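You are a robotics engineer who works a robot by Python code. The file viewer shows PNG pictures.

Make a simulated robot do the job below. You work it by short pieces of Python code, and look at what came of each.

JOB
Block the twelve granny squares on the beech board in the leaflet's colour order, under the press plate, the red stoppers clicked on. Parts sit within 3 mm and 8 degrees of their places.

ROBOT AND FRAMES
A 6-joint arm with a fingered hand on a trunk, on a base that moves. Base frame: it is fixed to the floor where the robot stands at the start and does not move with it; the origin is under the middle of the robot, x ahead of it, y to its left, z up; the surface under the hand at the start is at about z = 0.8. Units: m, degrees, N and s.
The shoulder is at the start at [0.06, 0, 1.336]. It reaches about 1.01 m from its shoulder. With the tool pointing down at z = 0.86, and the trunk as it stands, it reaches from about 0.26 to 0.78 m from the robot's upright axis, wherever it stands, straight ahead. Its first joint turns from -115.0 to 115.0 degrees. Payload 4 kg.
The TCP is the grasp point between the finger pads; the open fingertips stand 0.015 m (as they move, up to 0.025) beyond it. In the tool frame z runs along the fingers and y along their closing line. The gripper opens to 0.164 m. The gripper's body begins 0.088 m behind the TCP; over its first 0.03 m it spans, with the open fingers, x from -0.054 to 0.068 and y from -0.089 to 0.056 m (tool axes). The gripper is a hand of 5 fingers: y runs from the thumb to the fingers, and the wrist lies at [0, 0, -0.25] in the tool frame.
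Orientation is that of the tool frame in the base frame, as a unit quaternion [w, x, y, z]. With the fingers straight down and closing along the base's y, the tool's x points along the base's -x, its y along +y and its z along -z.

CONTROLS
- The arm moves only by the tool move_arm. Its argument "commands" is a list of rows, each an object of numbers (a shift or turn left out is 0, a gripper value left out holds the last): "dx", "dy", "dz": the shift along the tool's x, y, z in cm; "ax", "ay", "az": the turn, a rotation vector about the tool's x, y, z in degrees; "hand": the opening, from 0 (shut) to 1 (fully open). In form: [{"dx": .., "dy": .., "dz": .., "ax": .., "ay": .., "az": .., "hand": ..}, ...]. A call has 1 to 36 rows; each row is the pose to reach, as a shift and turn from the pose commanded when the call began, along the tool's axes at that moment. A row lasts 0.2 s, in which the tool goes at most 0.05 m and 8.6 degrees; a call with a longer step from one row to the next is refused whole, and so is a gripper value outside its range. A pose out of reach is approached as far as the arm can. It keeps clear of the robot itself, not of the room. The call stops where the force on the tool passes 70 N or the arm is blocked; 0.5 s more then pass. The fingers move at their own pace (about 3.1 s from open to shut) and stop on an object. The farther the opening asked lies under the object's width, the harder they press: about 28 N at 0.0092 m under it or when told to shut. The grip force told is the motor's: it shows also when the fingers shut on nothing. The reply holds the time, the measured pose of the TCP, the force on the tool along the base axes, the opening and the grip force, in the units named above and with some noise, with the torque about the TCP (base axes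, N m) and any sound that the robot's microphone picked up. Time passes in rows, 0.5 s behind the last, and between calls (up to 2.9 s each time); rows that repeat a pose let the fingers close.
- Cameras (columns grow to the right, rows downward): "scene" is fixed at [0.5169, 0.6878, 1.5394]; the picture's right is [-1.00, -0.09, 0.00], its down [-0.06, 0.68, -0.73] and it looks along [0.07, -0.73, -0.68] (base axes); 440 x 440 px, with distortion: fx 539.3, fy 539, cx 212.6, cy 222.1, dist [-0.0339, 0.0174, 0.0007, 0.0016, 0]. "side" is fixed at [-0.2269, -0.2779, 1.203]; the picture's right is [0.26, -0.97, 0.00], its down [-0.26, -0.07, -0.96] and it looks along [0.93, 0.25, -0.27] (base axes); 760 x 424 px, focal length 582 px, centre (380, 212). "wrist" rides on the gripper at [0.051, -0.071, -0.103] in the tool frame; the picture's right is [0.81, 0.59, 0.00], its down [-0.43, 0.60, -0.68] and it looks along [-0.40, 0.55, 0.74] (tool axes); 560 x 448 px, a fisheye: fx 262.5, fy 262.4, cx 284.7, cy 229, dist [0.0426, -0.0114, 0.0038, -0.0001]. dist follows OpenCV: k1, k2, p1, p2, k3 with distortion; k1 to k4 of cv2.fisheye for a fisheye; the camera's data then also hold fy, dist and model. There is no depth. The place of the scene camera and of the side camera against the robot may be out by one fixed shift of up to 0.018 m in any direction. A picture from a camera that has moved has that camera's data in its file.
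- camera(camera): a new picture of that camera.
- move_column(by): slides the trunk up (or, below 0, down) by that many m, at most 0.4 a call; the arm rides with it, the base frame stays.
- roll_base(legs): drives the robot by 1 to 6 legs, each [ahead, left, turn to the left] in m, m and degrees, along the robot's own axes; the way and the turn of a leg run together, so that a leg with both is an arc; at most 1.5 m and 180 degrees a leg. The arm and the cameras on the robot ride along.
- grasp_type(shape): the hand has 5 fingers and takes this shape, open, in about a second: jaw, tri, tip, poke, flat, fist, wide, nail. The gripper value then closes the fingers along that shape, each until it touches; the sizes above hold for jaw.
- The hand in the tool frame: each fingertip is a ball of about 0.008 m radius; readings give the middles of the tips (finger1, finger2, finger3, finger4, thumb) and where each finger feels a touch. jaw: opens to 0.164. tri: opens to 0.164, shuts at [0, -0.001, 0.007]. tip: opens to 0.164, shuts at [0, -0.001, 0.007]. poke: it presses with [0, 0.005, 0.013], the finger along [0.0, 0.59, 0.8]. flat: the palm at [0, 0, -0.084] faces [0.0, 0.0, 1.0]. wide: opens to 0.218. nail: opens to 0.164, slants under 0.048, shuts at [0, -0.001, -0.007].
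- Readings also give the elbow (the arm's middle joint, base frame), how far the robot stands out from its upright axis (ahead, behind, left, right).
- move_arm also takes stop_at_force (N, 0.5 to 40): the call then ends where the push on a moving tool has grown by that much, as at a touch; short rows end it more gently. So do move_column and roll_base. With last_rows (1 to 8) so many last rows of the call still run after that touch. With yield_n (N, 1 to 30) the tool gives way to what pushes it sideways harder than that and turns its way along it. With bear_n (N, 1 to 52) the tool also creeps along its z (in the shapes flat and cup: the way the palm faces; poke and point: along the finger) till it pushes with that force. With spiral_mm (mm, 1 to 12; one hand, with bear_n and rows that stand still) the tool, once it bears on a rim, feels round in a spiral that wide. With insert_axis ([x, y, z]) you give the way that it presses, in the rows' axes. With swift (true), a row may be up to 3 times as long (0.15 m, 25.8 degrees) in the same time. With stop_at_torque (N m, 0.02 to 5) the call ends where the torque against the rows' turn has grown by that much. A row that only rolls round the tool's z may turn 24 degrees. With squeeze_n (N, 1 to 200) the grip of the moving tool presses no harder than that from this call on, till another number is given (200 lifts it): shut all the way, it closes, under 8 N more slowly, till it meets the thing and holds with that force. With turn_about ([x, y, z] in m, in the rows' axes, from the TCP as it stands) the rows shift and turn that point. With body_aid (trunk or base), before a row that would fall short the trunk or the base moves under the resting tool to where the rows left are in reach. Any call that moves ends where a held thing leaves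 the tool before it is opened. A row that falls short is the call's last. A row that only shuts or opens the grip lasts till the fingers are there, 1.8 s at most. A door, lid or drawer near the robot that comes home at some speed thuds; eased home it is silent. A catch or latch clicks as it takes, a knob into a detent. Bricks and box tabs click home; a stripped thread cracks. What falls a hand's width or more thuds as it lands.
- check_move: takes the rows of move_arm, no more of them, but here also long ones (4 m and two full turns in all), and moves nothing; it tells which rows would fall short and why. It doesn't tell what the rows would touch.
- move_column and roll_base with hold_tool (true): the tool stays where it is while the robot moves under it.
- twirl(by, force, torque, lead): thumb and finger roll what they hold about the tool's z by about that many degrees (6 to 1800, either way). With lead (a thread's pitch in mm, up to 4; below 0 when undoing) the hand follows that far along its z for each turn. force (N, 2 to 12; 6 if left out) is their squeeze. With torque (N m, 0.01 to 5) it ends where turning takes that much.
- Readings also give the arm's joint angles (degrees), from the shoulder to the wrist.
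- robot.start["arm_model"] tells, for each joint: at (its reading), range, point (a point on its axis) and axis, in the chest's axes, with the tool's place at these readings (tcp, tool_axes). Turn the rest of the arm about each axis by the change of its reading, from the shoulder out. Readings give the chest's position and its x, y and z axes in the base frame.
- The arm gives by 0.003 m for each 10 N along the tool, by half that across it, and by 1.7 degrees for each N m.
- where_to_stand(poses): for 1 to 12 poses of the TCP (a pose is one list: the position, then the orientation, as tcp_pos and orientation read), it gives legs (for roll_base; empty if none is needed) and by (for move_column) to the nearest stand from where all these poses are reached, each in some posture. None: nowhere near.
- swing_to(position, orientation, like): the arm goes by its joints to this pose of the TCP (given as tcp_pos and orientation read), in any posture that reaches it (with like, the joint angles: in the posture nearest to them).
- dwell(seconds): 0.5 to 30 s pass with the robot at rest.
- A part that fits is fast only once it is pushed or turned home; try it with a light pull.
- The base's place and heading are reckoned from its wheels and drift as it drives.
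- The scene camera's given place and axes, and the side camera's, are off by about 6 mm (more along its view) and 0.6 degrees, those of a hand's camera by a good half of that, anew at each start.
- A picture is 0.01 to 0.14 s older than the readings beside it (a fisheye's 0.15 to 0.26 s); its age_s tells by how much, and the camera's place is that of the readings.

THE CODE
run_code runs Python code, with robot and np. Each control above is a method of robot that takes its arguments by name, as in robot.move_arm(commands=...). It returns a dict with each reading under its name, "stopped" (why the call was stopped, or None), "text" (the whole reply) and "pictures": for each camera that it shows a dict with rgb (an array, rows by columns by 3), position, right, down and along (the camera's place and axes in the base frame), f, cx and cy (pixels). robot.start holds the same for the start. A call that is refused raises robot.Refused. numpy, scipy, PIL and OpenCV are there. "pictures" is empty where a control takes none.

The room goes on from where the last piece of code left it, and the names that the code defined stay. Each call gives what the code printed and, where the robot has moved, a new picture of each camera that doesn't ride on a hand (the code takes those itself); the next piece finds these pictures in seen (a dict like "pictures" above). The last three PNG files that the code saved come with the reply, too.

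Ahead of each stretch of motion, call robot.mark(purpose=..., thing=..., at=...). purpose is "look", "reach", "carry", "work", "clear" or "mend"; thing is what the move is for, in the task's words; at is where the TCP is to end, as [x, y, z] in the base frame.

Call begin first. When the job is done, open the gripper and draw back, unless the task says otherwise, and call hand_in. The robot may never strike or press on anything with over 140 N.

Request:
begin()

```text
The code runs in /workdir/runs/start0.
time: 0.0
tcp_pos: [0.4054, -0.2878, 1.0281]
orientation: [-0.001, 0.0, 1.0, 0.0]
force: [-0.9, 0.5, 1.5]
torque: [-0.01, -0.01, 0.02]
width: 0.1638
finger_force: 0.0
shape: jaw
fingertips: [[0.0849, -0.0281, 0.0068], [0.0527, 0.0732, 0.0066], [-0.0533, 0.0728, 0.0072], [-0.0853, -0.028, 0.0074], [0.0007, -0.09, 0.007]]
joint angles: [39.9, 31.8, 0.0, 119.3, 0.0, 28.9, -129.9]
elbow: [0.2282, -0.1422, 1.6142]
trunk travel left (down, up): [-0.864, 0.126]
robot x, y, heading: [0.0039, 0.0024, -0.2]
stands out: [0.502, 0.352, 0.314, 0.387]
chest position: [0.0022, -0.0004, 1.3355]
chest axes: [[1.0, 0.0, -0.0011], [0.0, 1.0, 0.0003], [0.0011, -0.0003, 1.0]]
at 0 s; pictures: scene, side
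```

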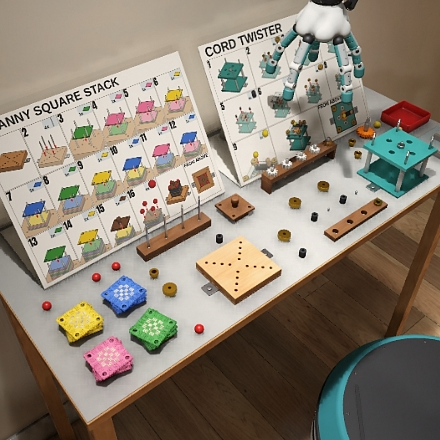

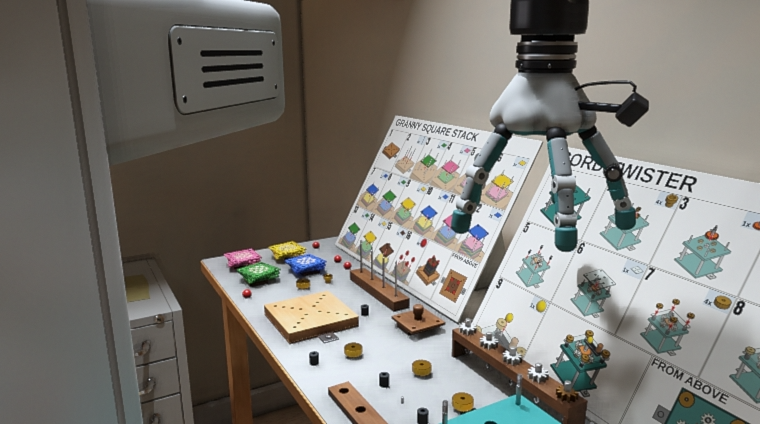

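```python
import numpy as np, cv2
from PIL import Image
print(robot.start.keys())
print(robot.start['arm_model'])
for k,v in robot.start['pictures'].items():
    print(k,{a:b for a,b in v.items() if a!='rgb'})
r=robot.camera(camera='wrist')
print(r['text'])
w=r['pictures']['wrist']
print({a:b for a,b in w.items() if a!='rgb'})
Image.fromarray(w['rgb']).resize((1120,896),Image.LANCZOS).save('w.png')
Image.fromarray(robot.start['pictures']['scene']['rgb']).resize((1320,1320),Image.LANCZOS).save('s.png')
Image.fromarray(robot.start['pictures']['side']['rgb']).crop((190,100,570,424)).resize((1520,1296),Image.LANCZOS).save('d.png')
```

```text
dict_keys(['stopped', 'text', 'time', 'tcp_pos', 'orientation', 'force', 'torque', 'width', 'finger_force', 'shape', 'fingertips', 'joint angles', 'elbow', 'trunk travel left (down, up)', 'robot x, y, heading', 'stands out', 'chest position', 'chest axes', 'pictures', 'arm_model'])
{'at': [39.94, 31.81, 0.0, 119.29, 0.0, 28.9, -129.94], 'range': [[-112.0, 112.0], [-18.0, 155.0], [0.0, 0.0], [2.0, 147.0], [-164.0, 164.0], [-81.0, 81.0], [-172.0, 172.0]], 'point': [[0.0587, 0.0004, -0.0996], [0.0586, 0.0004, 0.0004], [0.1013, -0.0353, 0.0904], [0.2263, -0.1401, 0.2798], [0.3004, -0.2022, 0.1855], [0.4025, -0.2875, -0.055], [0.4026, -0.2876, -0.125]], 'axis': [[0.0011, -0.0003, -1.0], [0.642, 0.7667, 0.0004], [0.0, 0.0, 0.0], [0.642, 0.7667, 0.0004], [0.3715, -0.3106, -0.875], [0.6419, 0.7668, 0.0004], [0.0011, -0.0004, -1.0]], 'slides': [False, False, False, False, False, False, False], 'tcp': [0.4028, -0.2876, -0.305], 'tool_axes': [[-1.0, -0.0001, -0.0011], [-0.0001, 1.0, -0.0004], [0.0011, -0.0004, -1.0]]}
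scene {'position': array([0.5169, 0.6878, 1.5394]), 'right': array([-0.9957, -0.0931,  0.    ]), 'down': array([-0.0638,  0.6815, -0.729 ]), 'along': array([ 0.0679, -0.7258, -0.6845]), 'f': 539.3, 'cx': 212.6, 'cy': 222.1, 'fy': 539.0, 'dist': array([-0.0339,  0.0174,  0.0007,  0.0016,  0.    ]), 'model': 'radial', 'age_s': 0.141}
wrist {'position': array([ 0.3531, -0.3591,  1.1322]), 'right': array([-0.8094,  0.5873,  0.0012]), 'down': array([0.4327, 0.595 , 0.6774]), 'along': array([ 0.3971,  0.5488, -0.7356]), 'f': 262.5, 'cx': 284.7, 'cy': 229.0, 'fy': 262.4, 'dist': array([ 0.0426, -0.0114,  0.0038, -0.0001]), 'model': 'fisheye', 'age_s': 0.211}
side {'position': array([-0.2269, -0.2779,  1.203 ]), 'right': array([ 0.2561, -0.9667,  0.    ]), 'down': array([-0.2608, -0.0691, -0.9629]), 'along': array([ 0.9308,  0.2466, -0.2698]), 'f': 582.5, 'cx': 380.0, 'cy': 212.0, 'age_s': 0.132}
taken
{'position': array([ 0.3531, -0.3591,  1.1322]), 'right': array([-0.8094,  0.5873,  0.0012]), 'down': array([0.4327, 0.595 , 0.6774]), 'along': array([ 0.3971,  0.5488, -0.7356]), 'f': 262.5, 'cx': 284.7, 'cy': 229.0, 'fy': 262.4, 'dist': array([ 0.0426, -0.0114,  0.0038, -0.0001]), 'model': 'fisheye', 'age_s': 0.211}
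at 0 s; pictures: w.png, s.png, d.png
```

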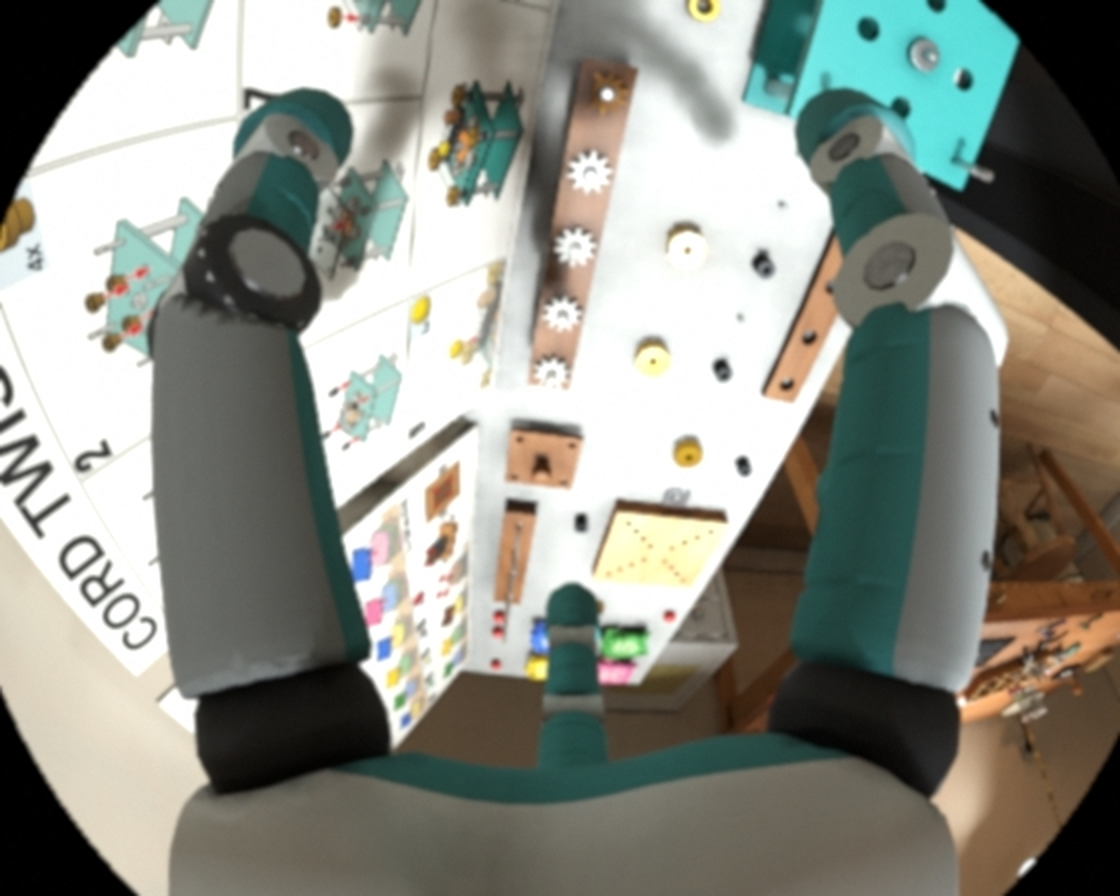

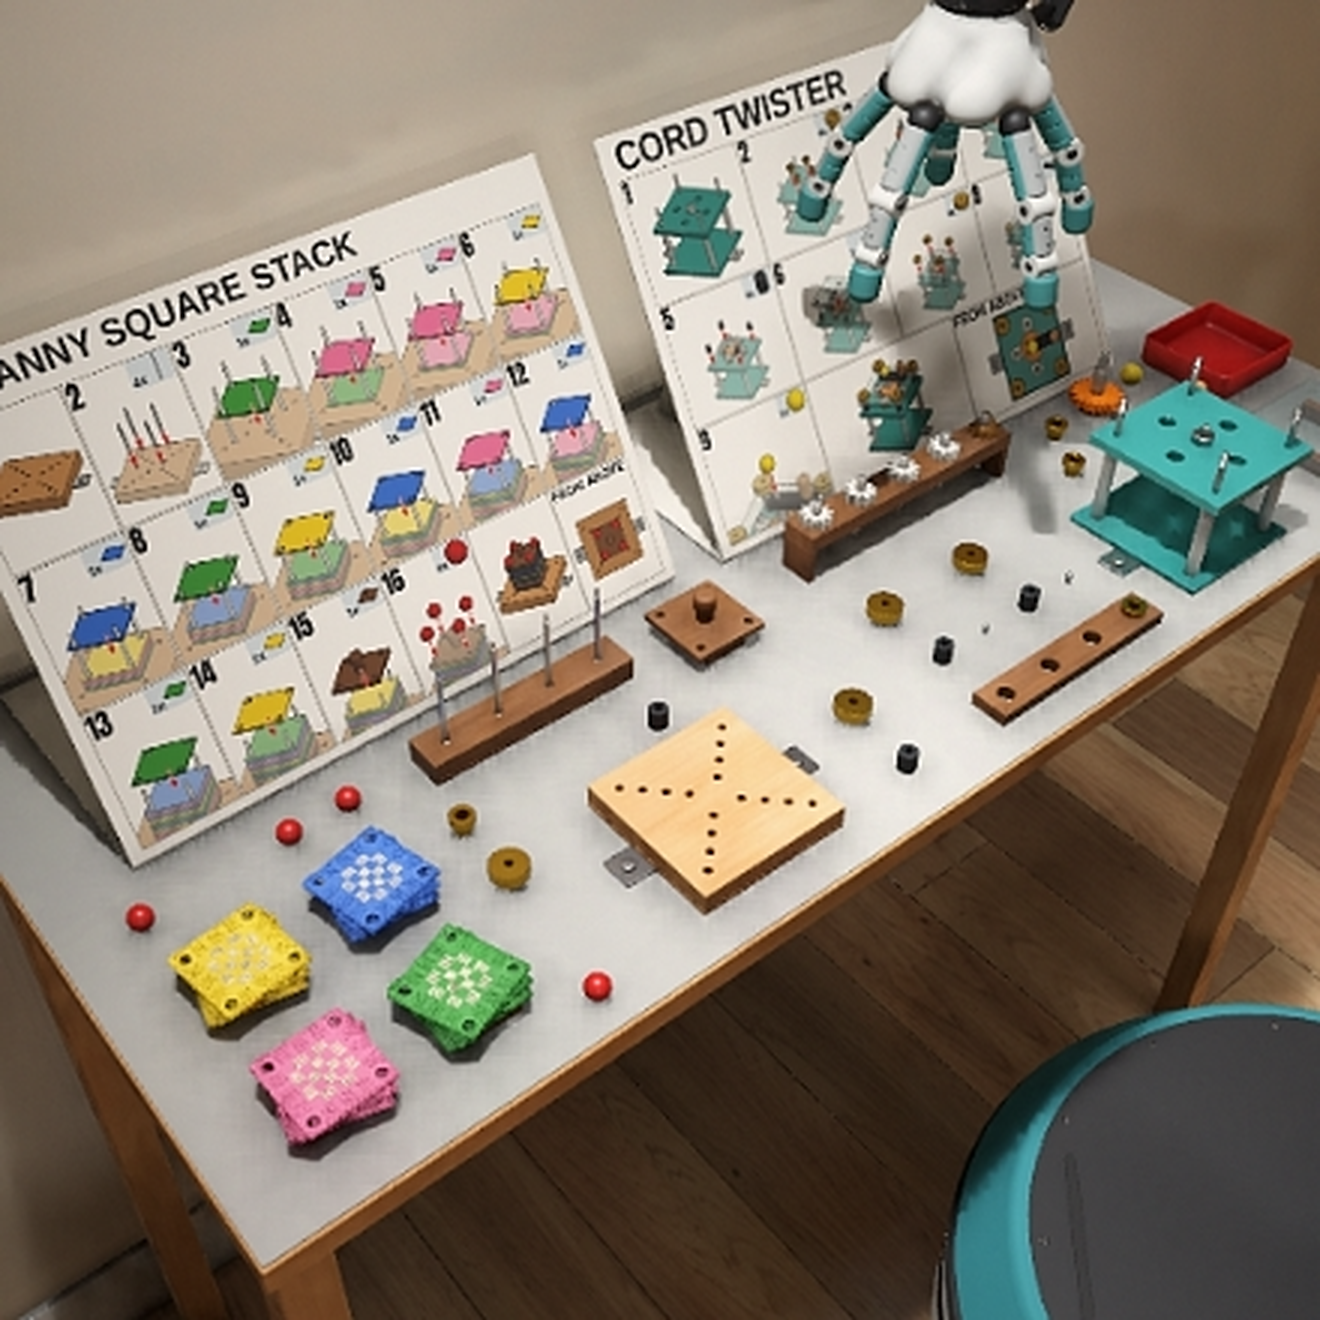

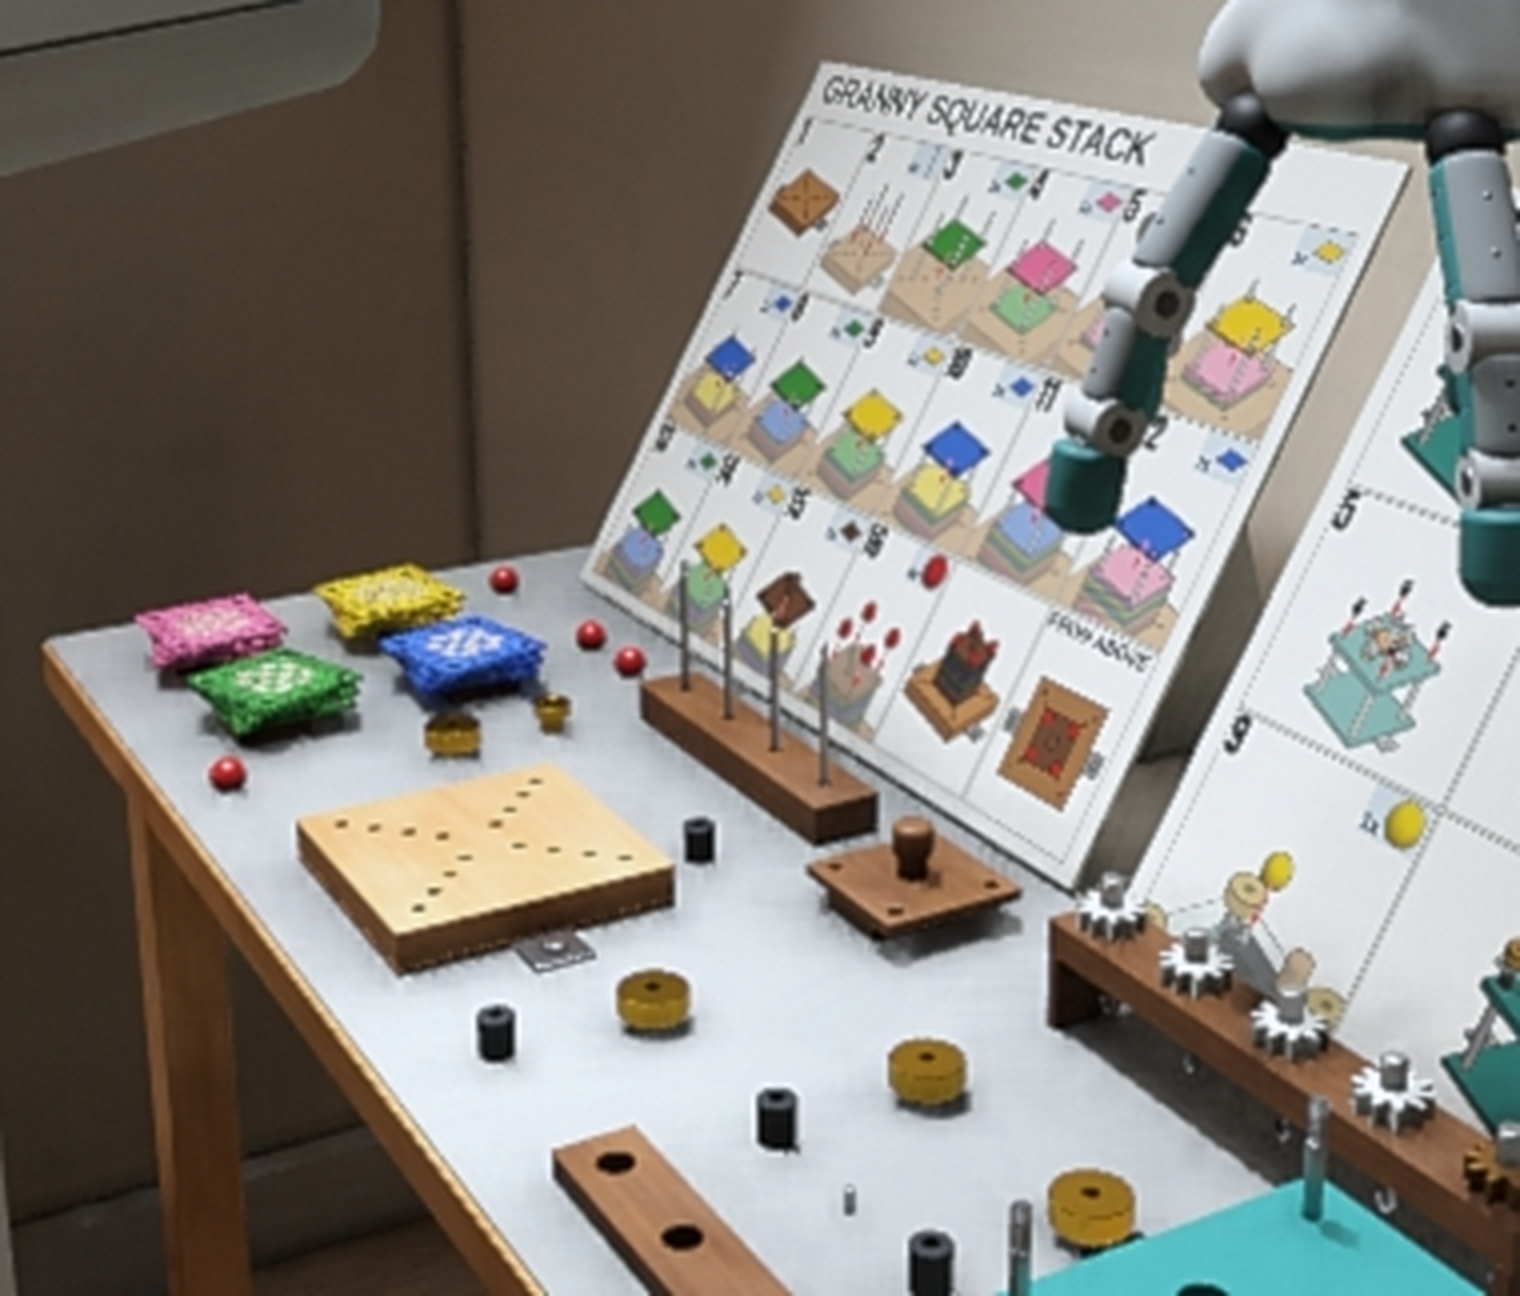

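```python
import time
from scipy.spatial.transform import Rotation as Rot
from scipy.optimize import least_squares
def grab(cam,n=6):
    ps=[robot.camera(camera=cam)['pictures'][cam] for i in range(n)]
    p=dict(ps[-1]); p['rgb']=np.mean([q['rgb'].astype(float) for q in ps],0)
    for k in ['position','right','down','along']:
        p[k]=np.mean([q[k] for q in ps],0)
    p['std']=np.std([q['rgb'].astype(float) for q in ps],0).mean()
    return p
def crop(p,box,s,name=None,grid=None,gamma=1.0):
    x0,y0,x1,y1=box
    im=np.clip(p['rgb'] if isinstance(p,dict) else p,0,255).astype(np.float32)
    M=np.array([[s,0,-x0*s],[0,s,-y0*s]],float)
    o=cv2.warpAffine(im,M,(int((x1-x0)*s),int((y1-y0)*s)),flags=cv2.INTER_LANCZOS4)
    o=(255*(np.clip(o,0,255)/255)**gamma).astype(np.uint8).copy()
    if grid:
        for x in range(int(np.ceil(x0/grid))*grid,int(x1),grid):
            cv2.line(o,(int((x-x0)*s),0),(int((x-x0)*s),8),(255,0,255),1); cv2.putText(o,str(x),(int((x-x0)*s)+2,20),0,0.4,(255,0,255),1)
        for y in range(int(np.ceil(y0/grid))*grid,int(y1),grid):
            cv2.line(o,(0,int((y-y0)*s)),(8,int((y-y0)*s)),(255,0,255),1); cv2.putText(o,str(y),(10,int((y-y0)*s)+4),0,0.4,(255,0,255),1)
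    if name: Image.fromarray(o).save(name)
    return o
t=time.time()
S0=grab('scene',12); D0=grab('side',12); W0=grab('wrist',8)
print(time.time()-t,S0['std'],D0['std'],W0['std'])
r=robot.camera(camera='wrist'); print(r.keys(), r['text'])
crop(S0,(0,40,230,300),6,'a.png',20)
crop(S0,(30,180,300,400),6,'b.png',20)
crop(D0,(330,110,550,330),6,'c.png',20)
```

```text
19.720443725585938 0.7159686543002516 0.7162902174197238 4.503644324102433
dict_keys(['stopped', 'text', 'taken', 'pictures']) taken
at 0 s; pictures: a.png, b.png, c.png
```

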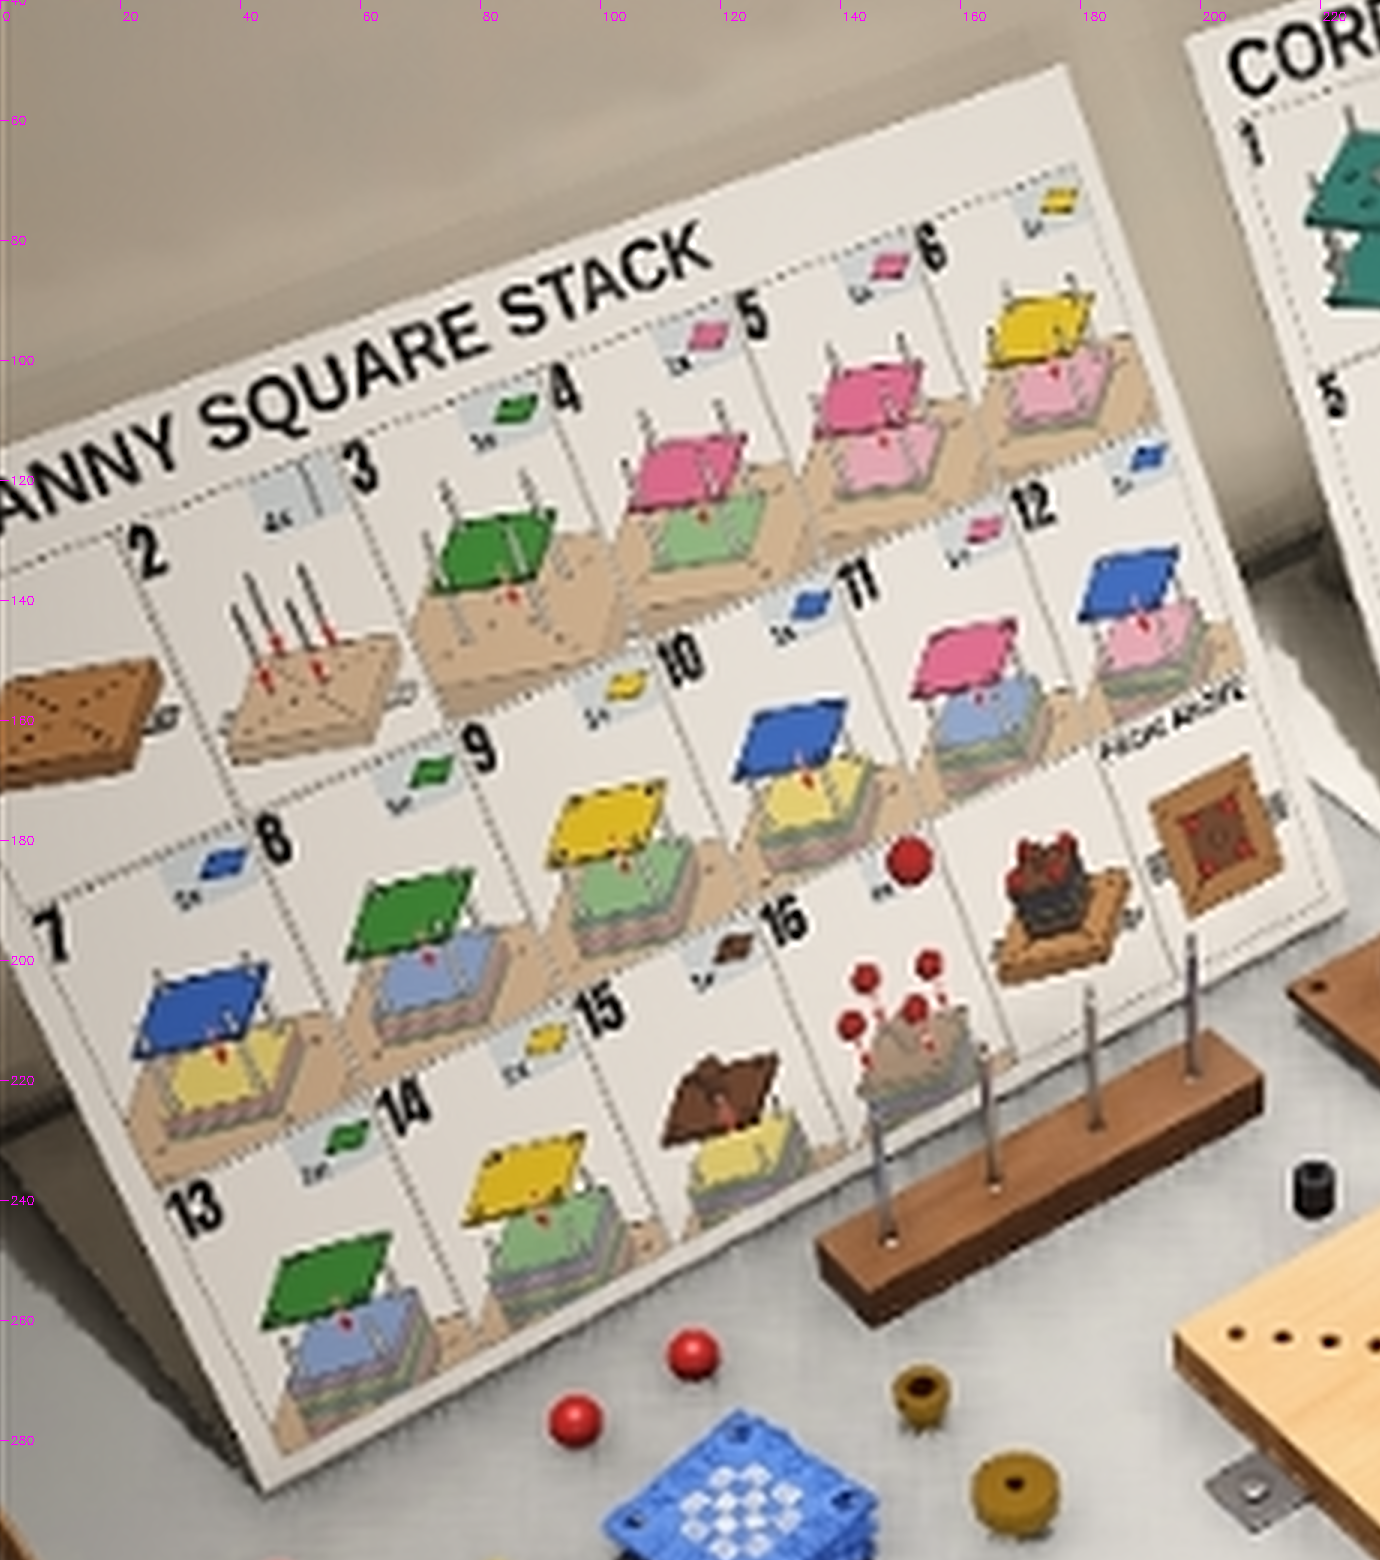

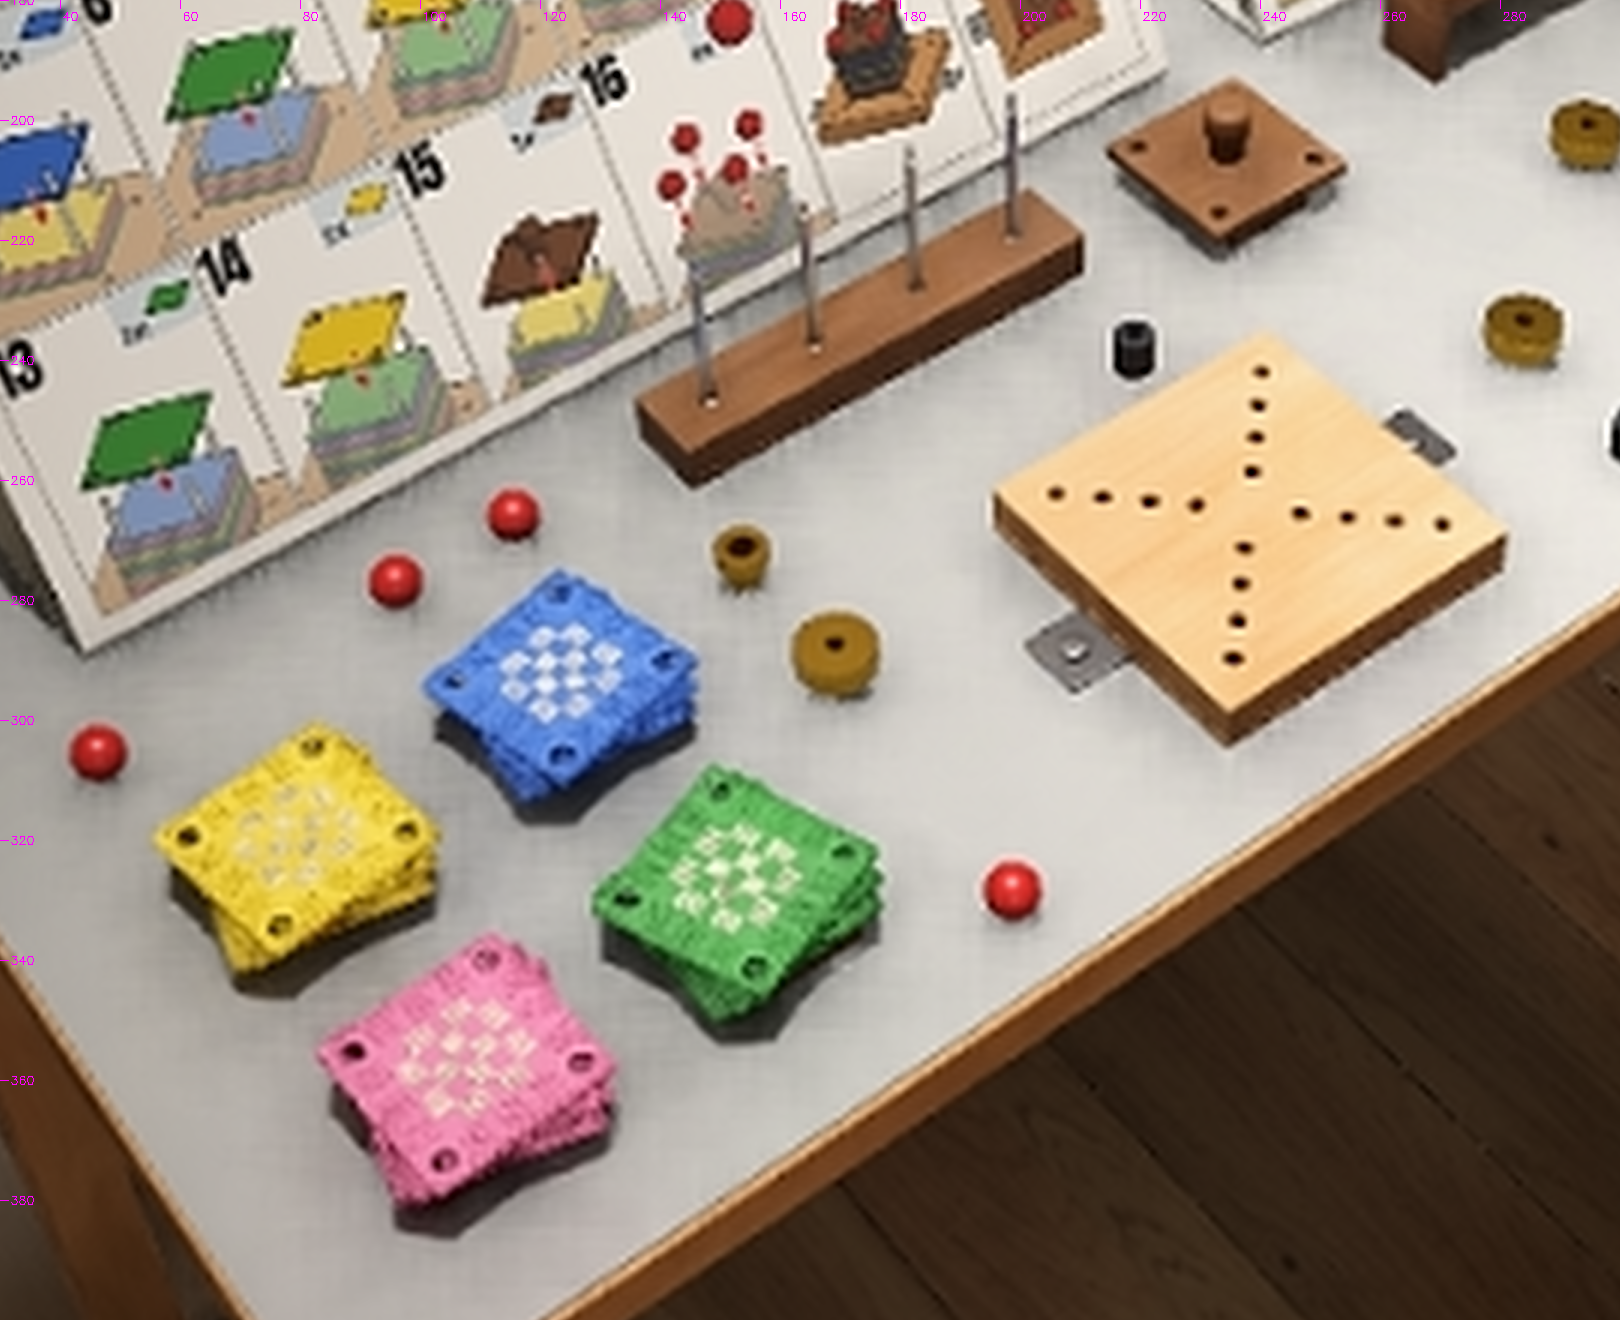

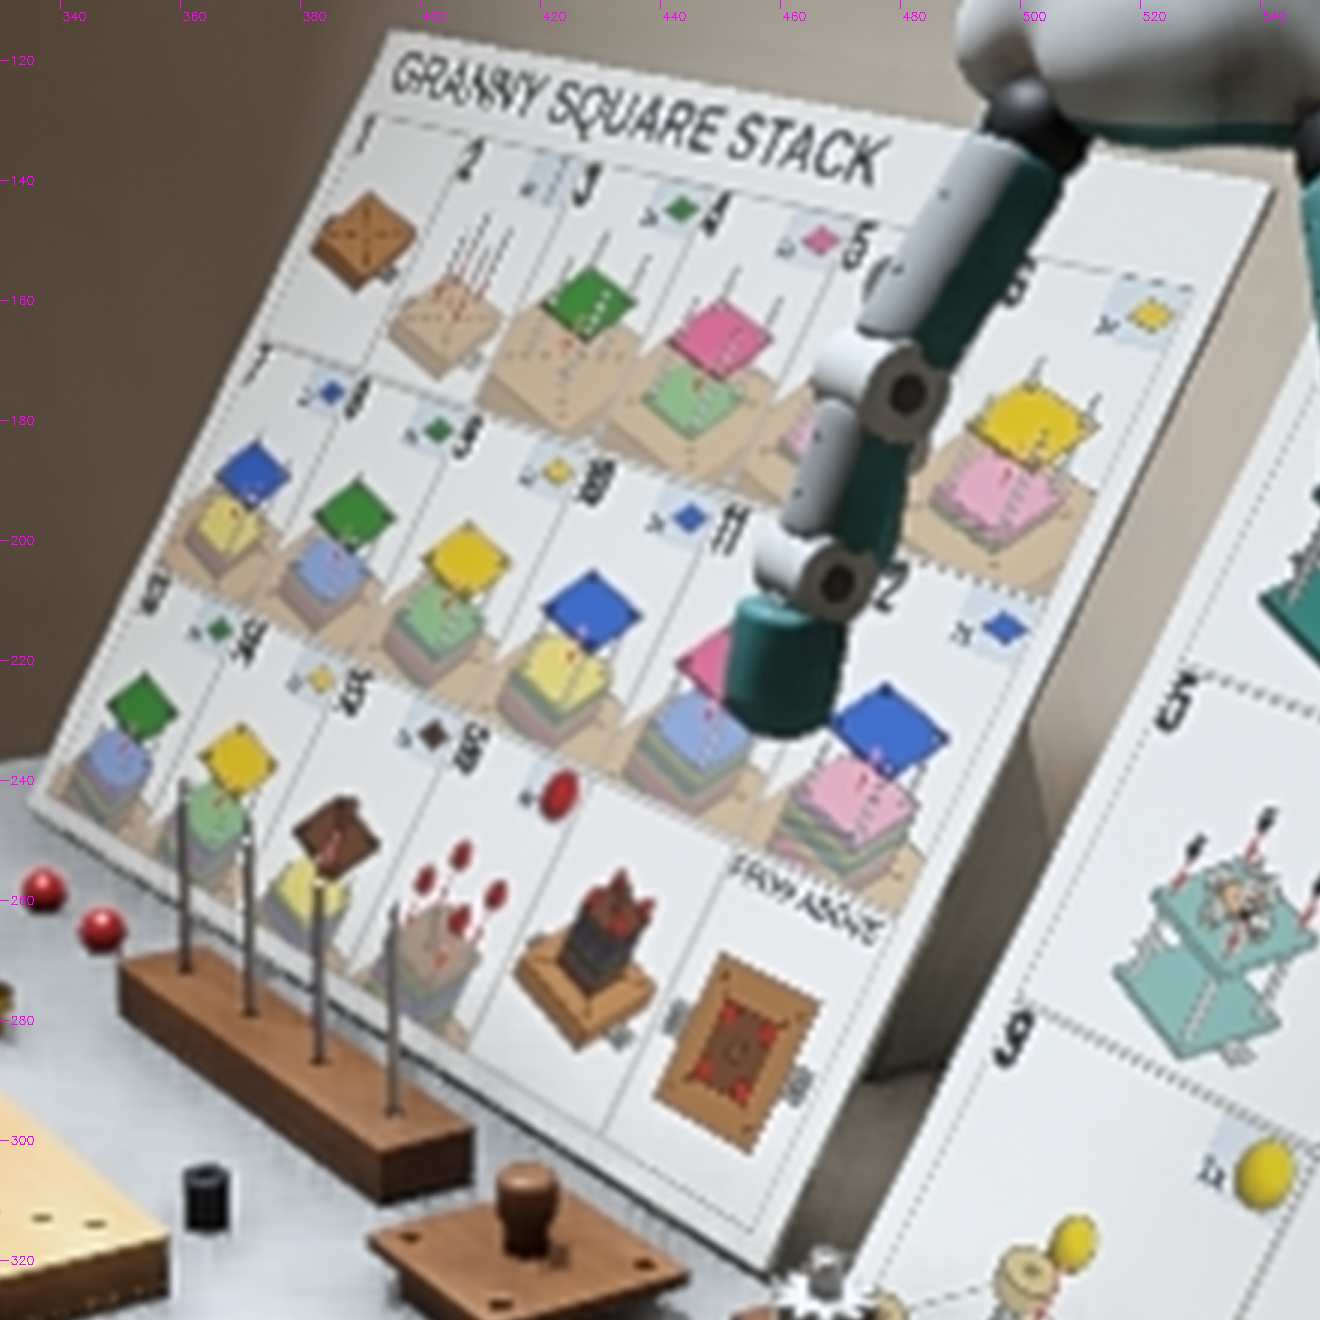

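```python
def camR(p):
    R=np.array([p['right'],p['down'],p['along']],float).T
    U,_,Vt=np.linalg.svd(R); return U@Vt
def proj(p,X):
    X=np.atleast_2d(np.array(X,float)); c=(X-p['position'])@camR(p)
    m=p.get('model'); fx=p['f']; fy=p.get('fy',fx)
    if m=='fisheye':
        r=np.hypot(c[:,0],c[:,1])+1e-12; th=np.arctan2(r,c[:,2]); k=p['dist']
        td=th*(1+k[0]*th**2+k[1]*th**4+k[2]*th**6+k[3]*th**8)
        x=c[:,0]/r*td; y=c[:,1]/r*td
    else:
        x=c[:,0]/c[:,2]; y=c[:,1]/c[:,2]
        if m=='radial':
            k1,k2,p1,p2,k3=p['dist']; r2=x*x+y*y; d=1+k1*r2+k2*r2**2+k3*r2**3
            x,y=x*d+2*p1*x*y+p2*(r2+2*x*x), y*d+p1*(r2+2*y*y)+2*p2*x*y
    return np.stack([fx*x+p['cx'],fy*y+p['cy']],1)
def ray(p,uv):
    uv=np.atleast_2d(np.array(uv,float)); m=p.get('model'); fx=p['f']; fy=p.get('fy',fx)
    x=(uv[:,0]-p['cx'])/fx; y=(uv[:,1]-p['cy'])/fy
    if m=='fisheye':
        td=np.hypot(x,y)+1e-12; th=td.copy(); k=p['dist']
        for i in range(20): th=td/(1+k[0]*th**2+k[1]*th**4+k[2]*th**6+k[3]*th**8)
        c=np.stack([x/td*np.sin(th),y/td*np.sin(th),np.cos(th)],1)
    else:
        if m=='radial':
            K=np.array([[fx,0,p['cx']],[0,fy,p['cy']],[0,0,1]]); u=cv2.undistortPoints(uv.reshape(-1,1,2),K,np.array(p['dist'])).reshape(-1,2); x,y=u[:,0],u[:,1]
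        c=np.stack([x,y,np.ones_like(x)],1); c/=np.linalg.norm(c,axis=1)[:,None]
    return c@camR(p).T
def onz(p,uv,z):
    d=ray(p,uv); t=(z-p['position'][2])/d[:,2]; return p['position']+d*t[:,None]
def tri(obs):
    A=np.zeros((3,3)); b=np.zeros(3)
    for p,uv in obs:
        d=ray(p,uv)[0]; M=np.eye(3)-np.outer(d,d); A+=M; b+=M@p['position']
    X=np.linalg.solve(A,b); return X,[np.round(proj(p,X)[0]-uv,2) for p,uv in obs]
def gray(p): return p['rgb'].astype(float)@np.array([.4,.4,.2])
def blob(p,uv,rad=3,dark=True,ch=None):
    g=gray(p) if ch is None else p['rgb'].astype(float)@np.array(ch)
    u,v=uv
    for it in range(6):
        x0=int(round(u));y0=int(round(v)); R=int(rad)+2
        yy,xx=np.mgrid[y0-R:y0+R+1,x0-R:x0+R+1]; w=g[y0-R:y0+R+1,x0-R:x0+R+1]
        if not dark: w=-w
        d=np.hypot(xx-u,yy-v); bg=np.median(w[(d>rad)&(d<rad+2)])
        a=(bg-w); a=np.clip(a-0.15*a[d<=rad].max(),0,None)*np.clip(rad+0.5-d,0,1)
        u=(a*xx).sum()/a.sum(); v=(a*yy).sum()/a.sum()
    return np.array([u,v])
np.set_printoptions(precision=4,suppress=True,linewidth=160)
crop(D0,(210,230,370,350),9,'a.png',10)
crop(W0,(230,200,380,350),9,'b.png',10)
crop(S0,(45,265,205,390),10,'c.png',10)
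```

```text
at 0 s; pictures: a.png, b.png, c.png
```

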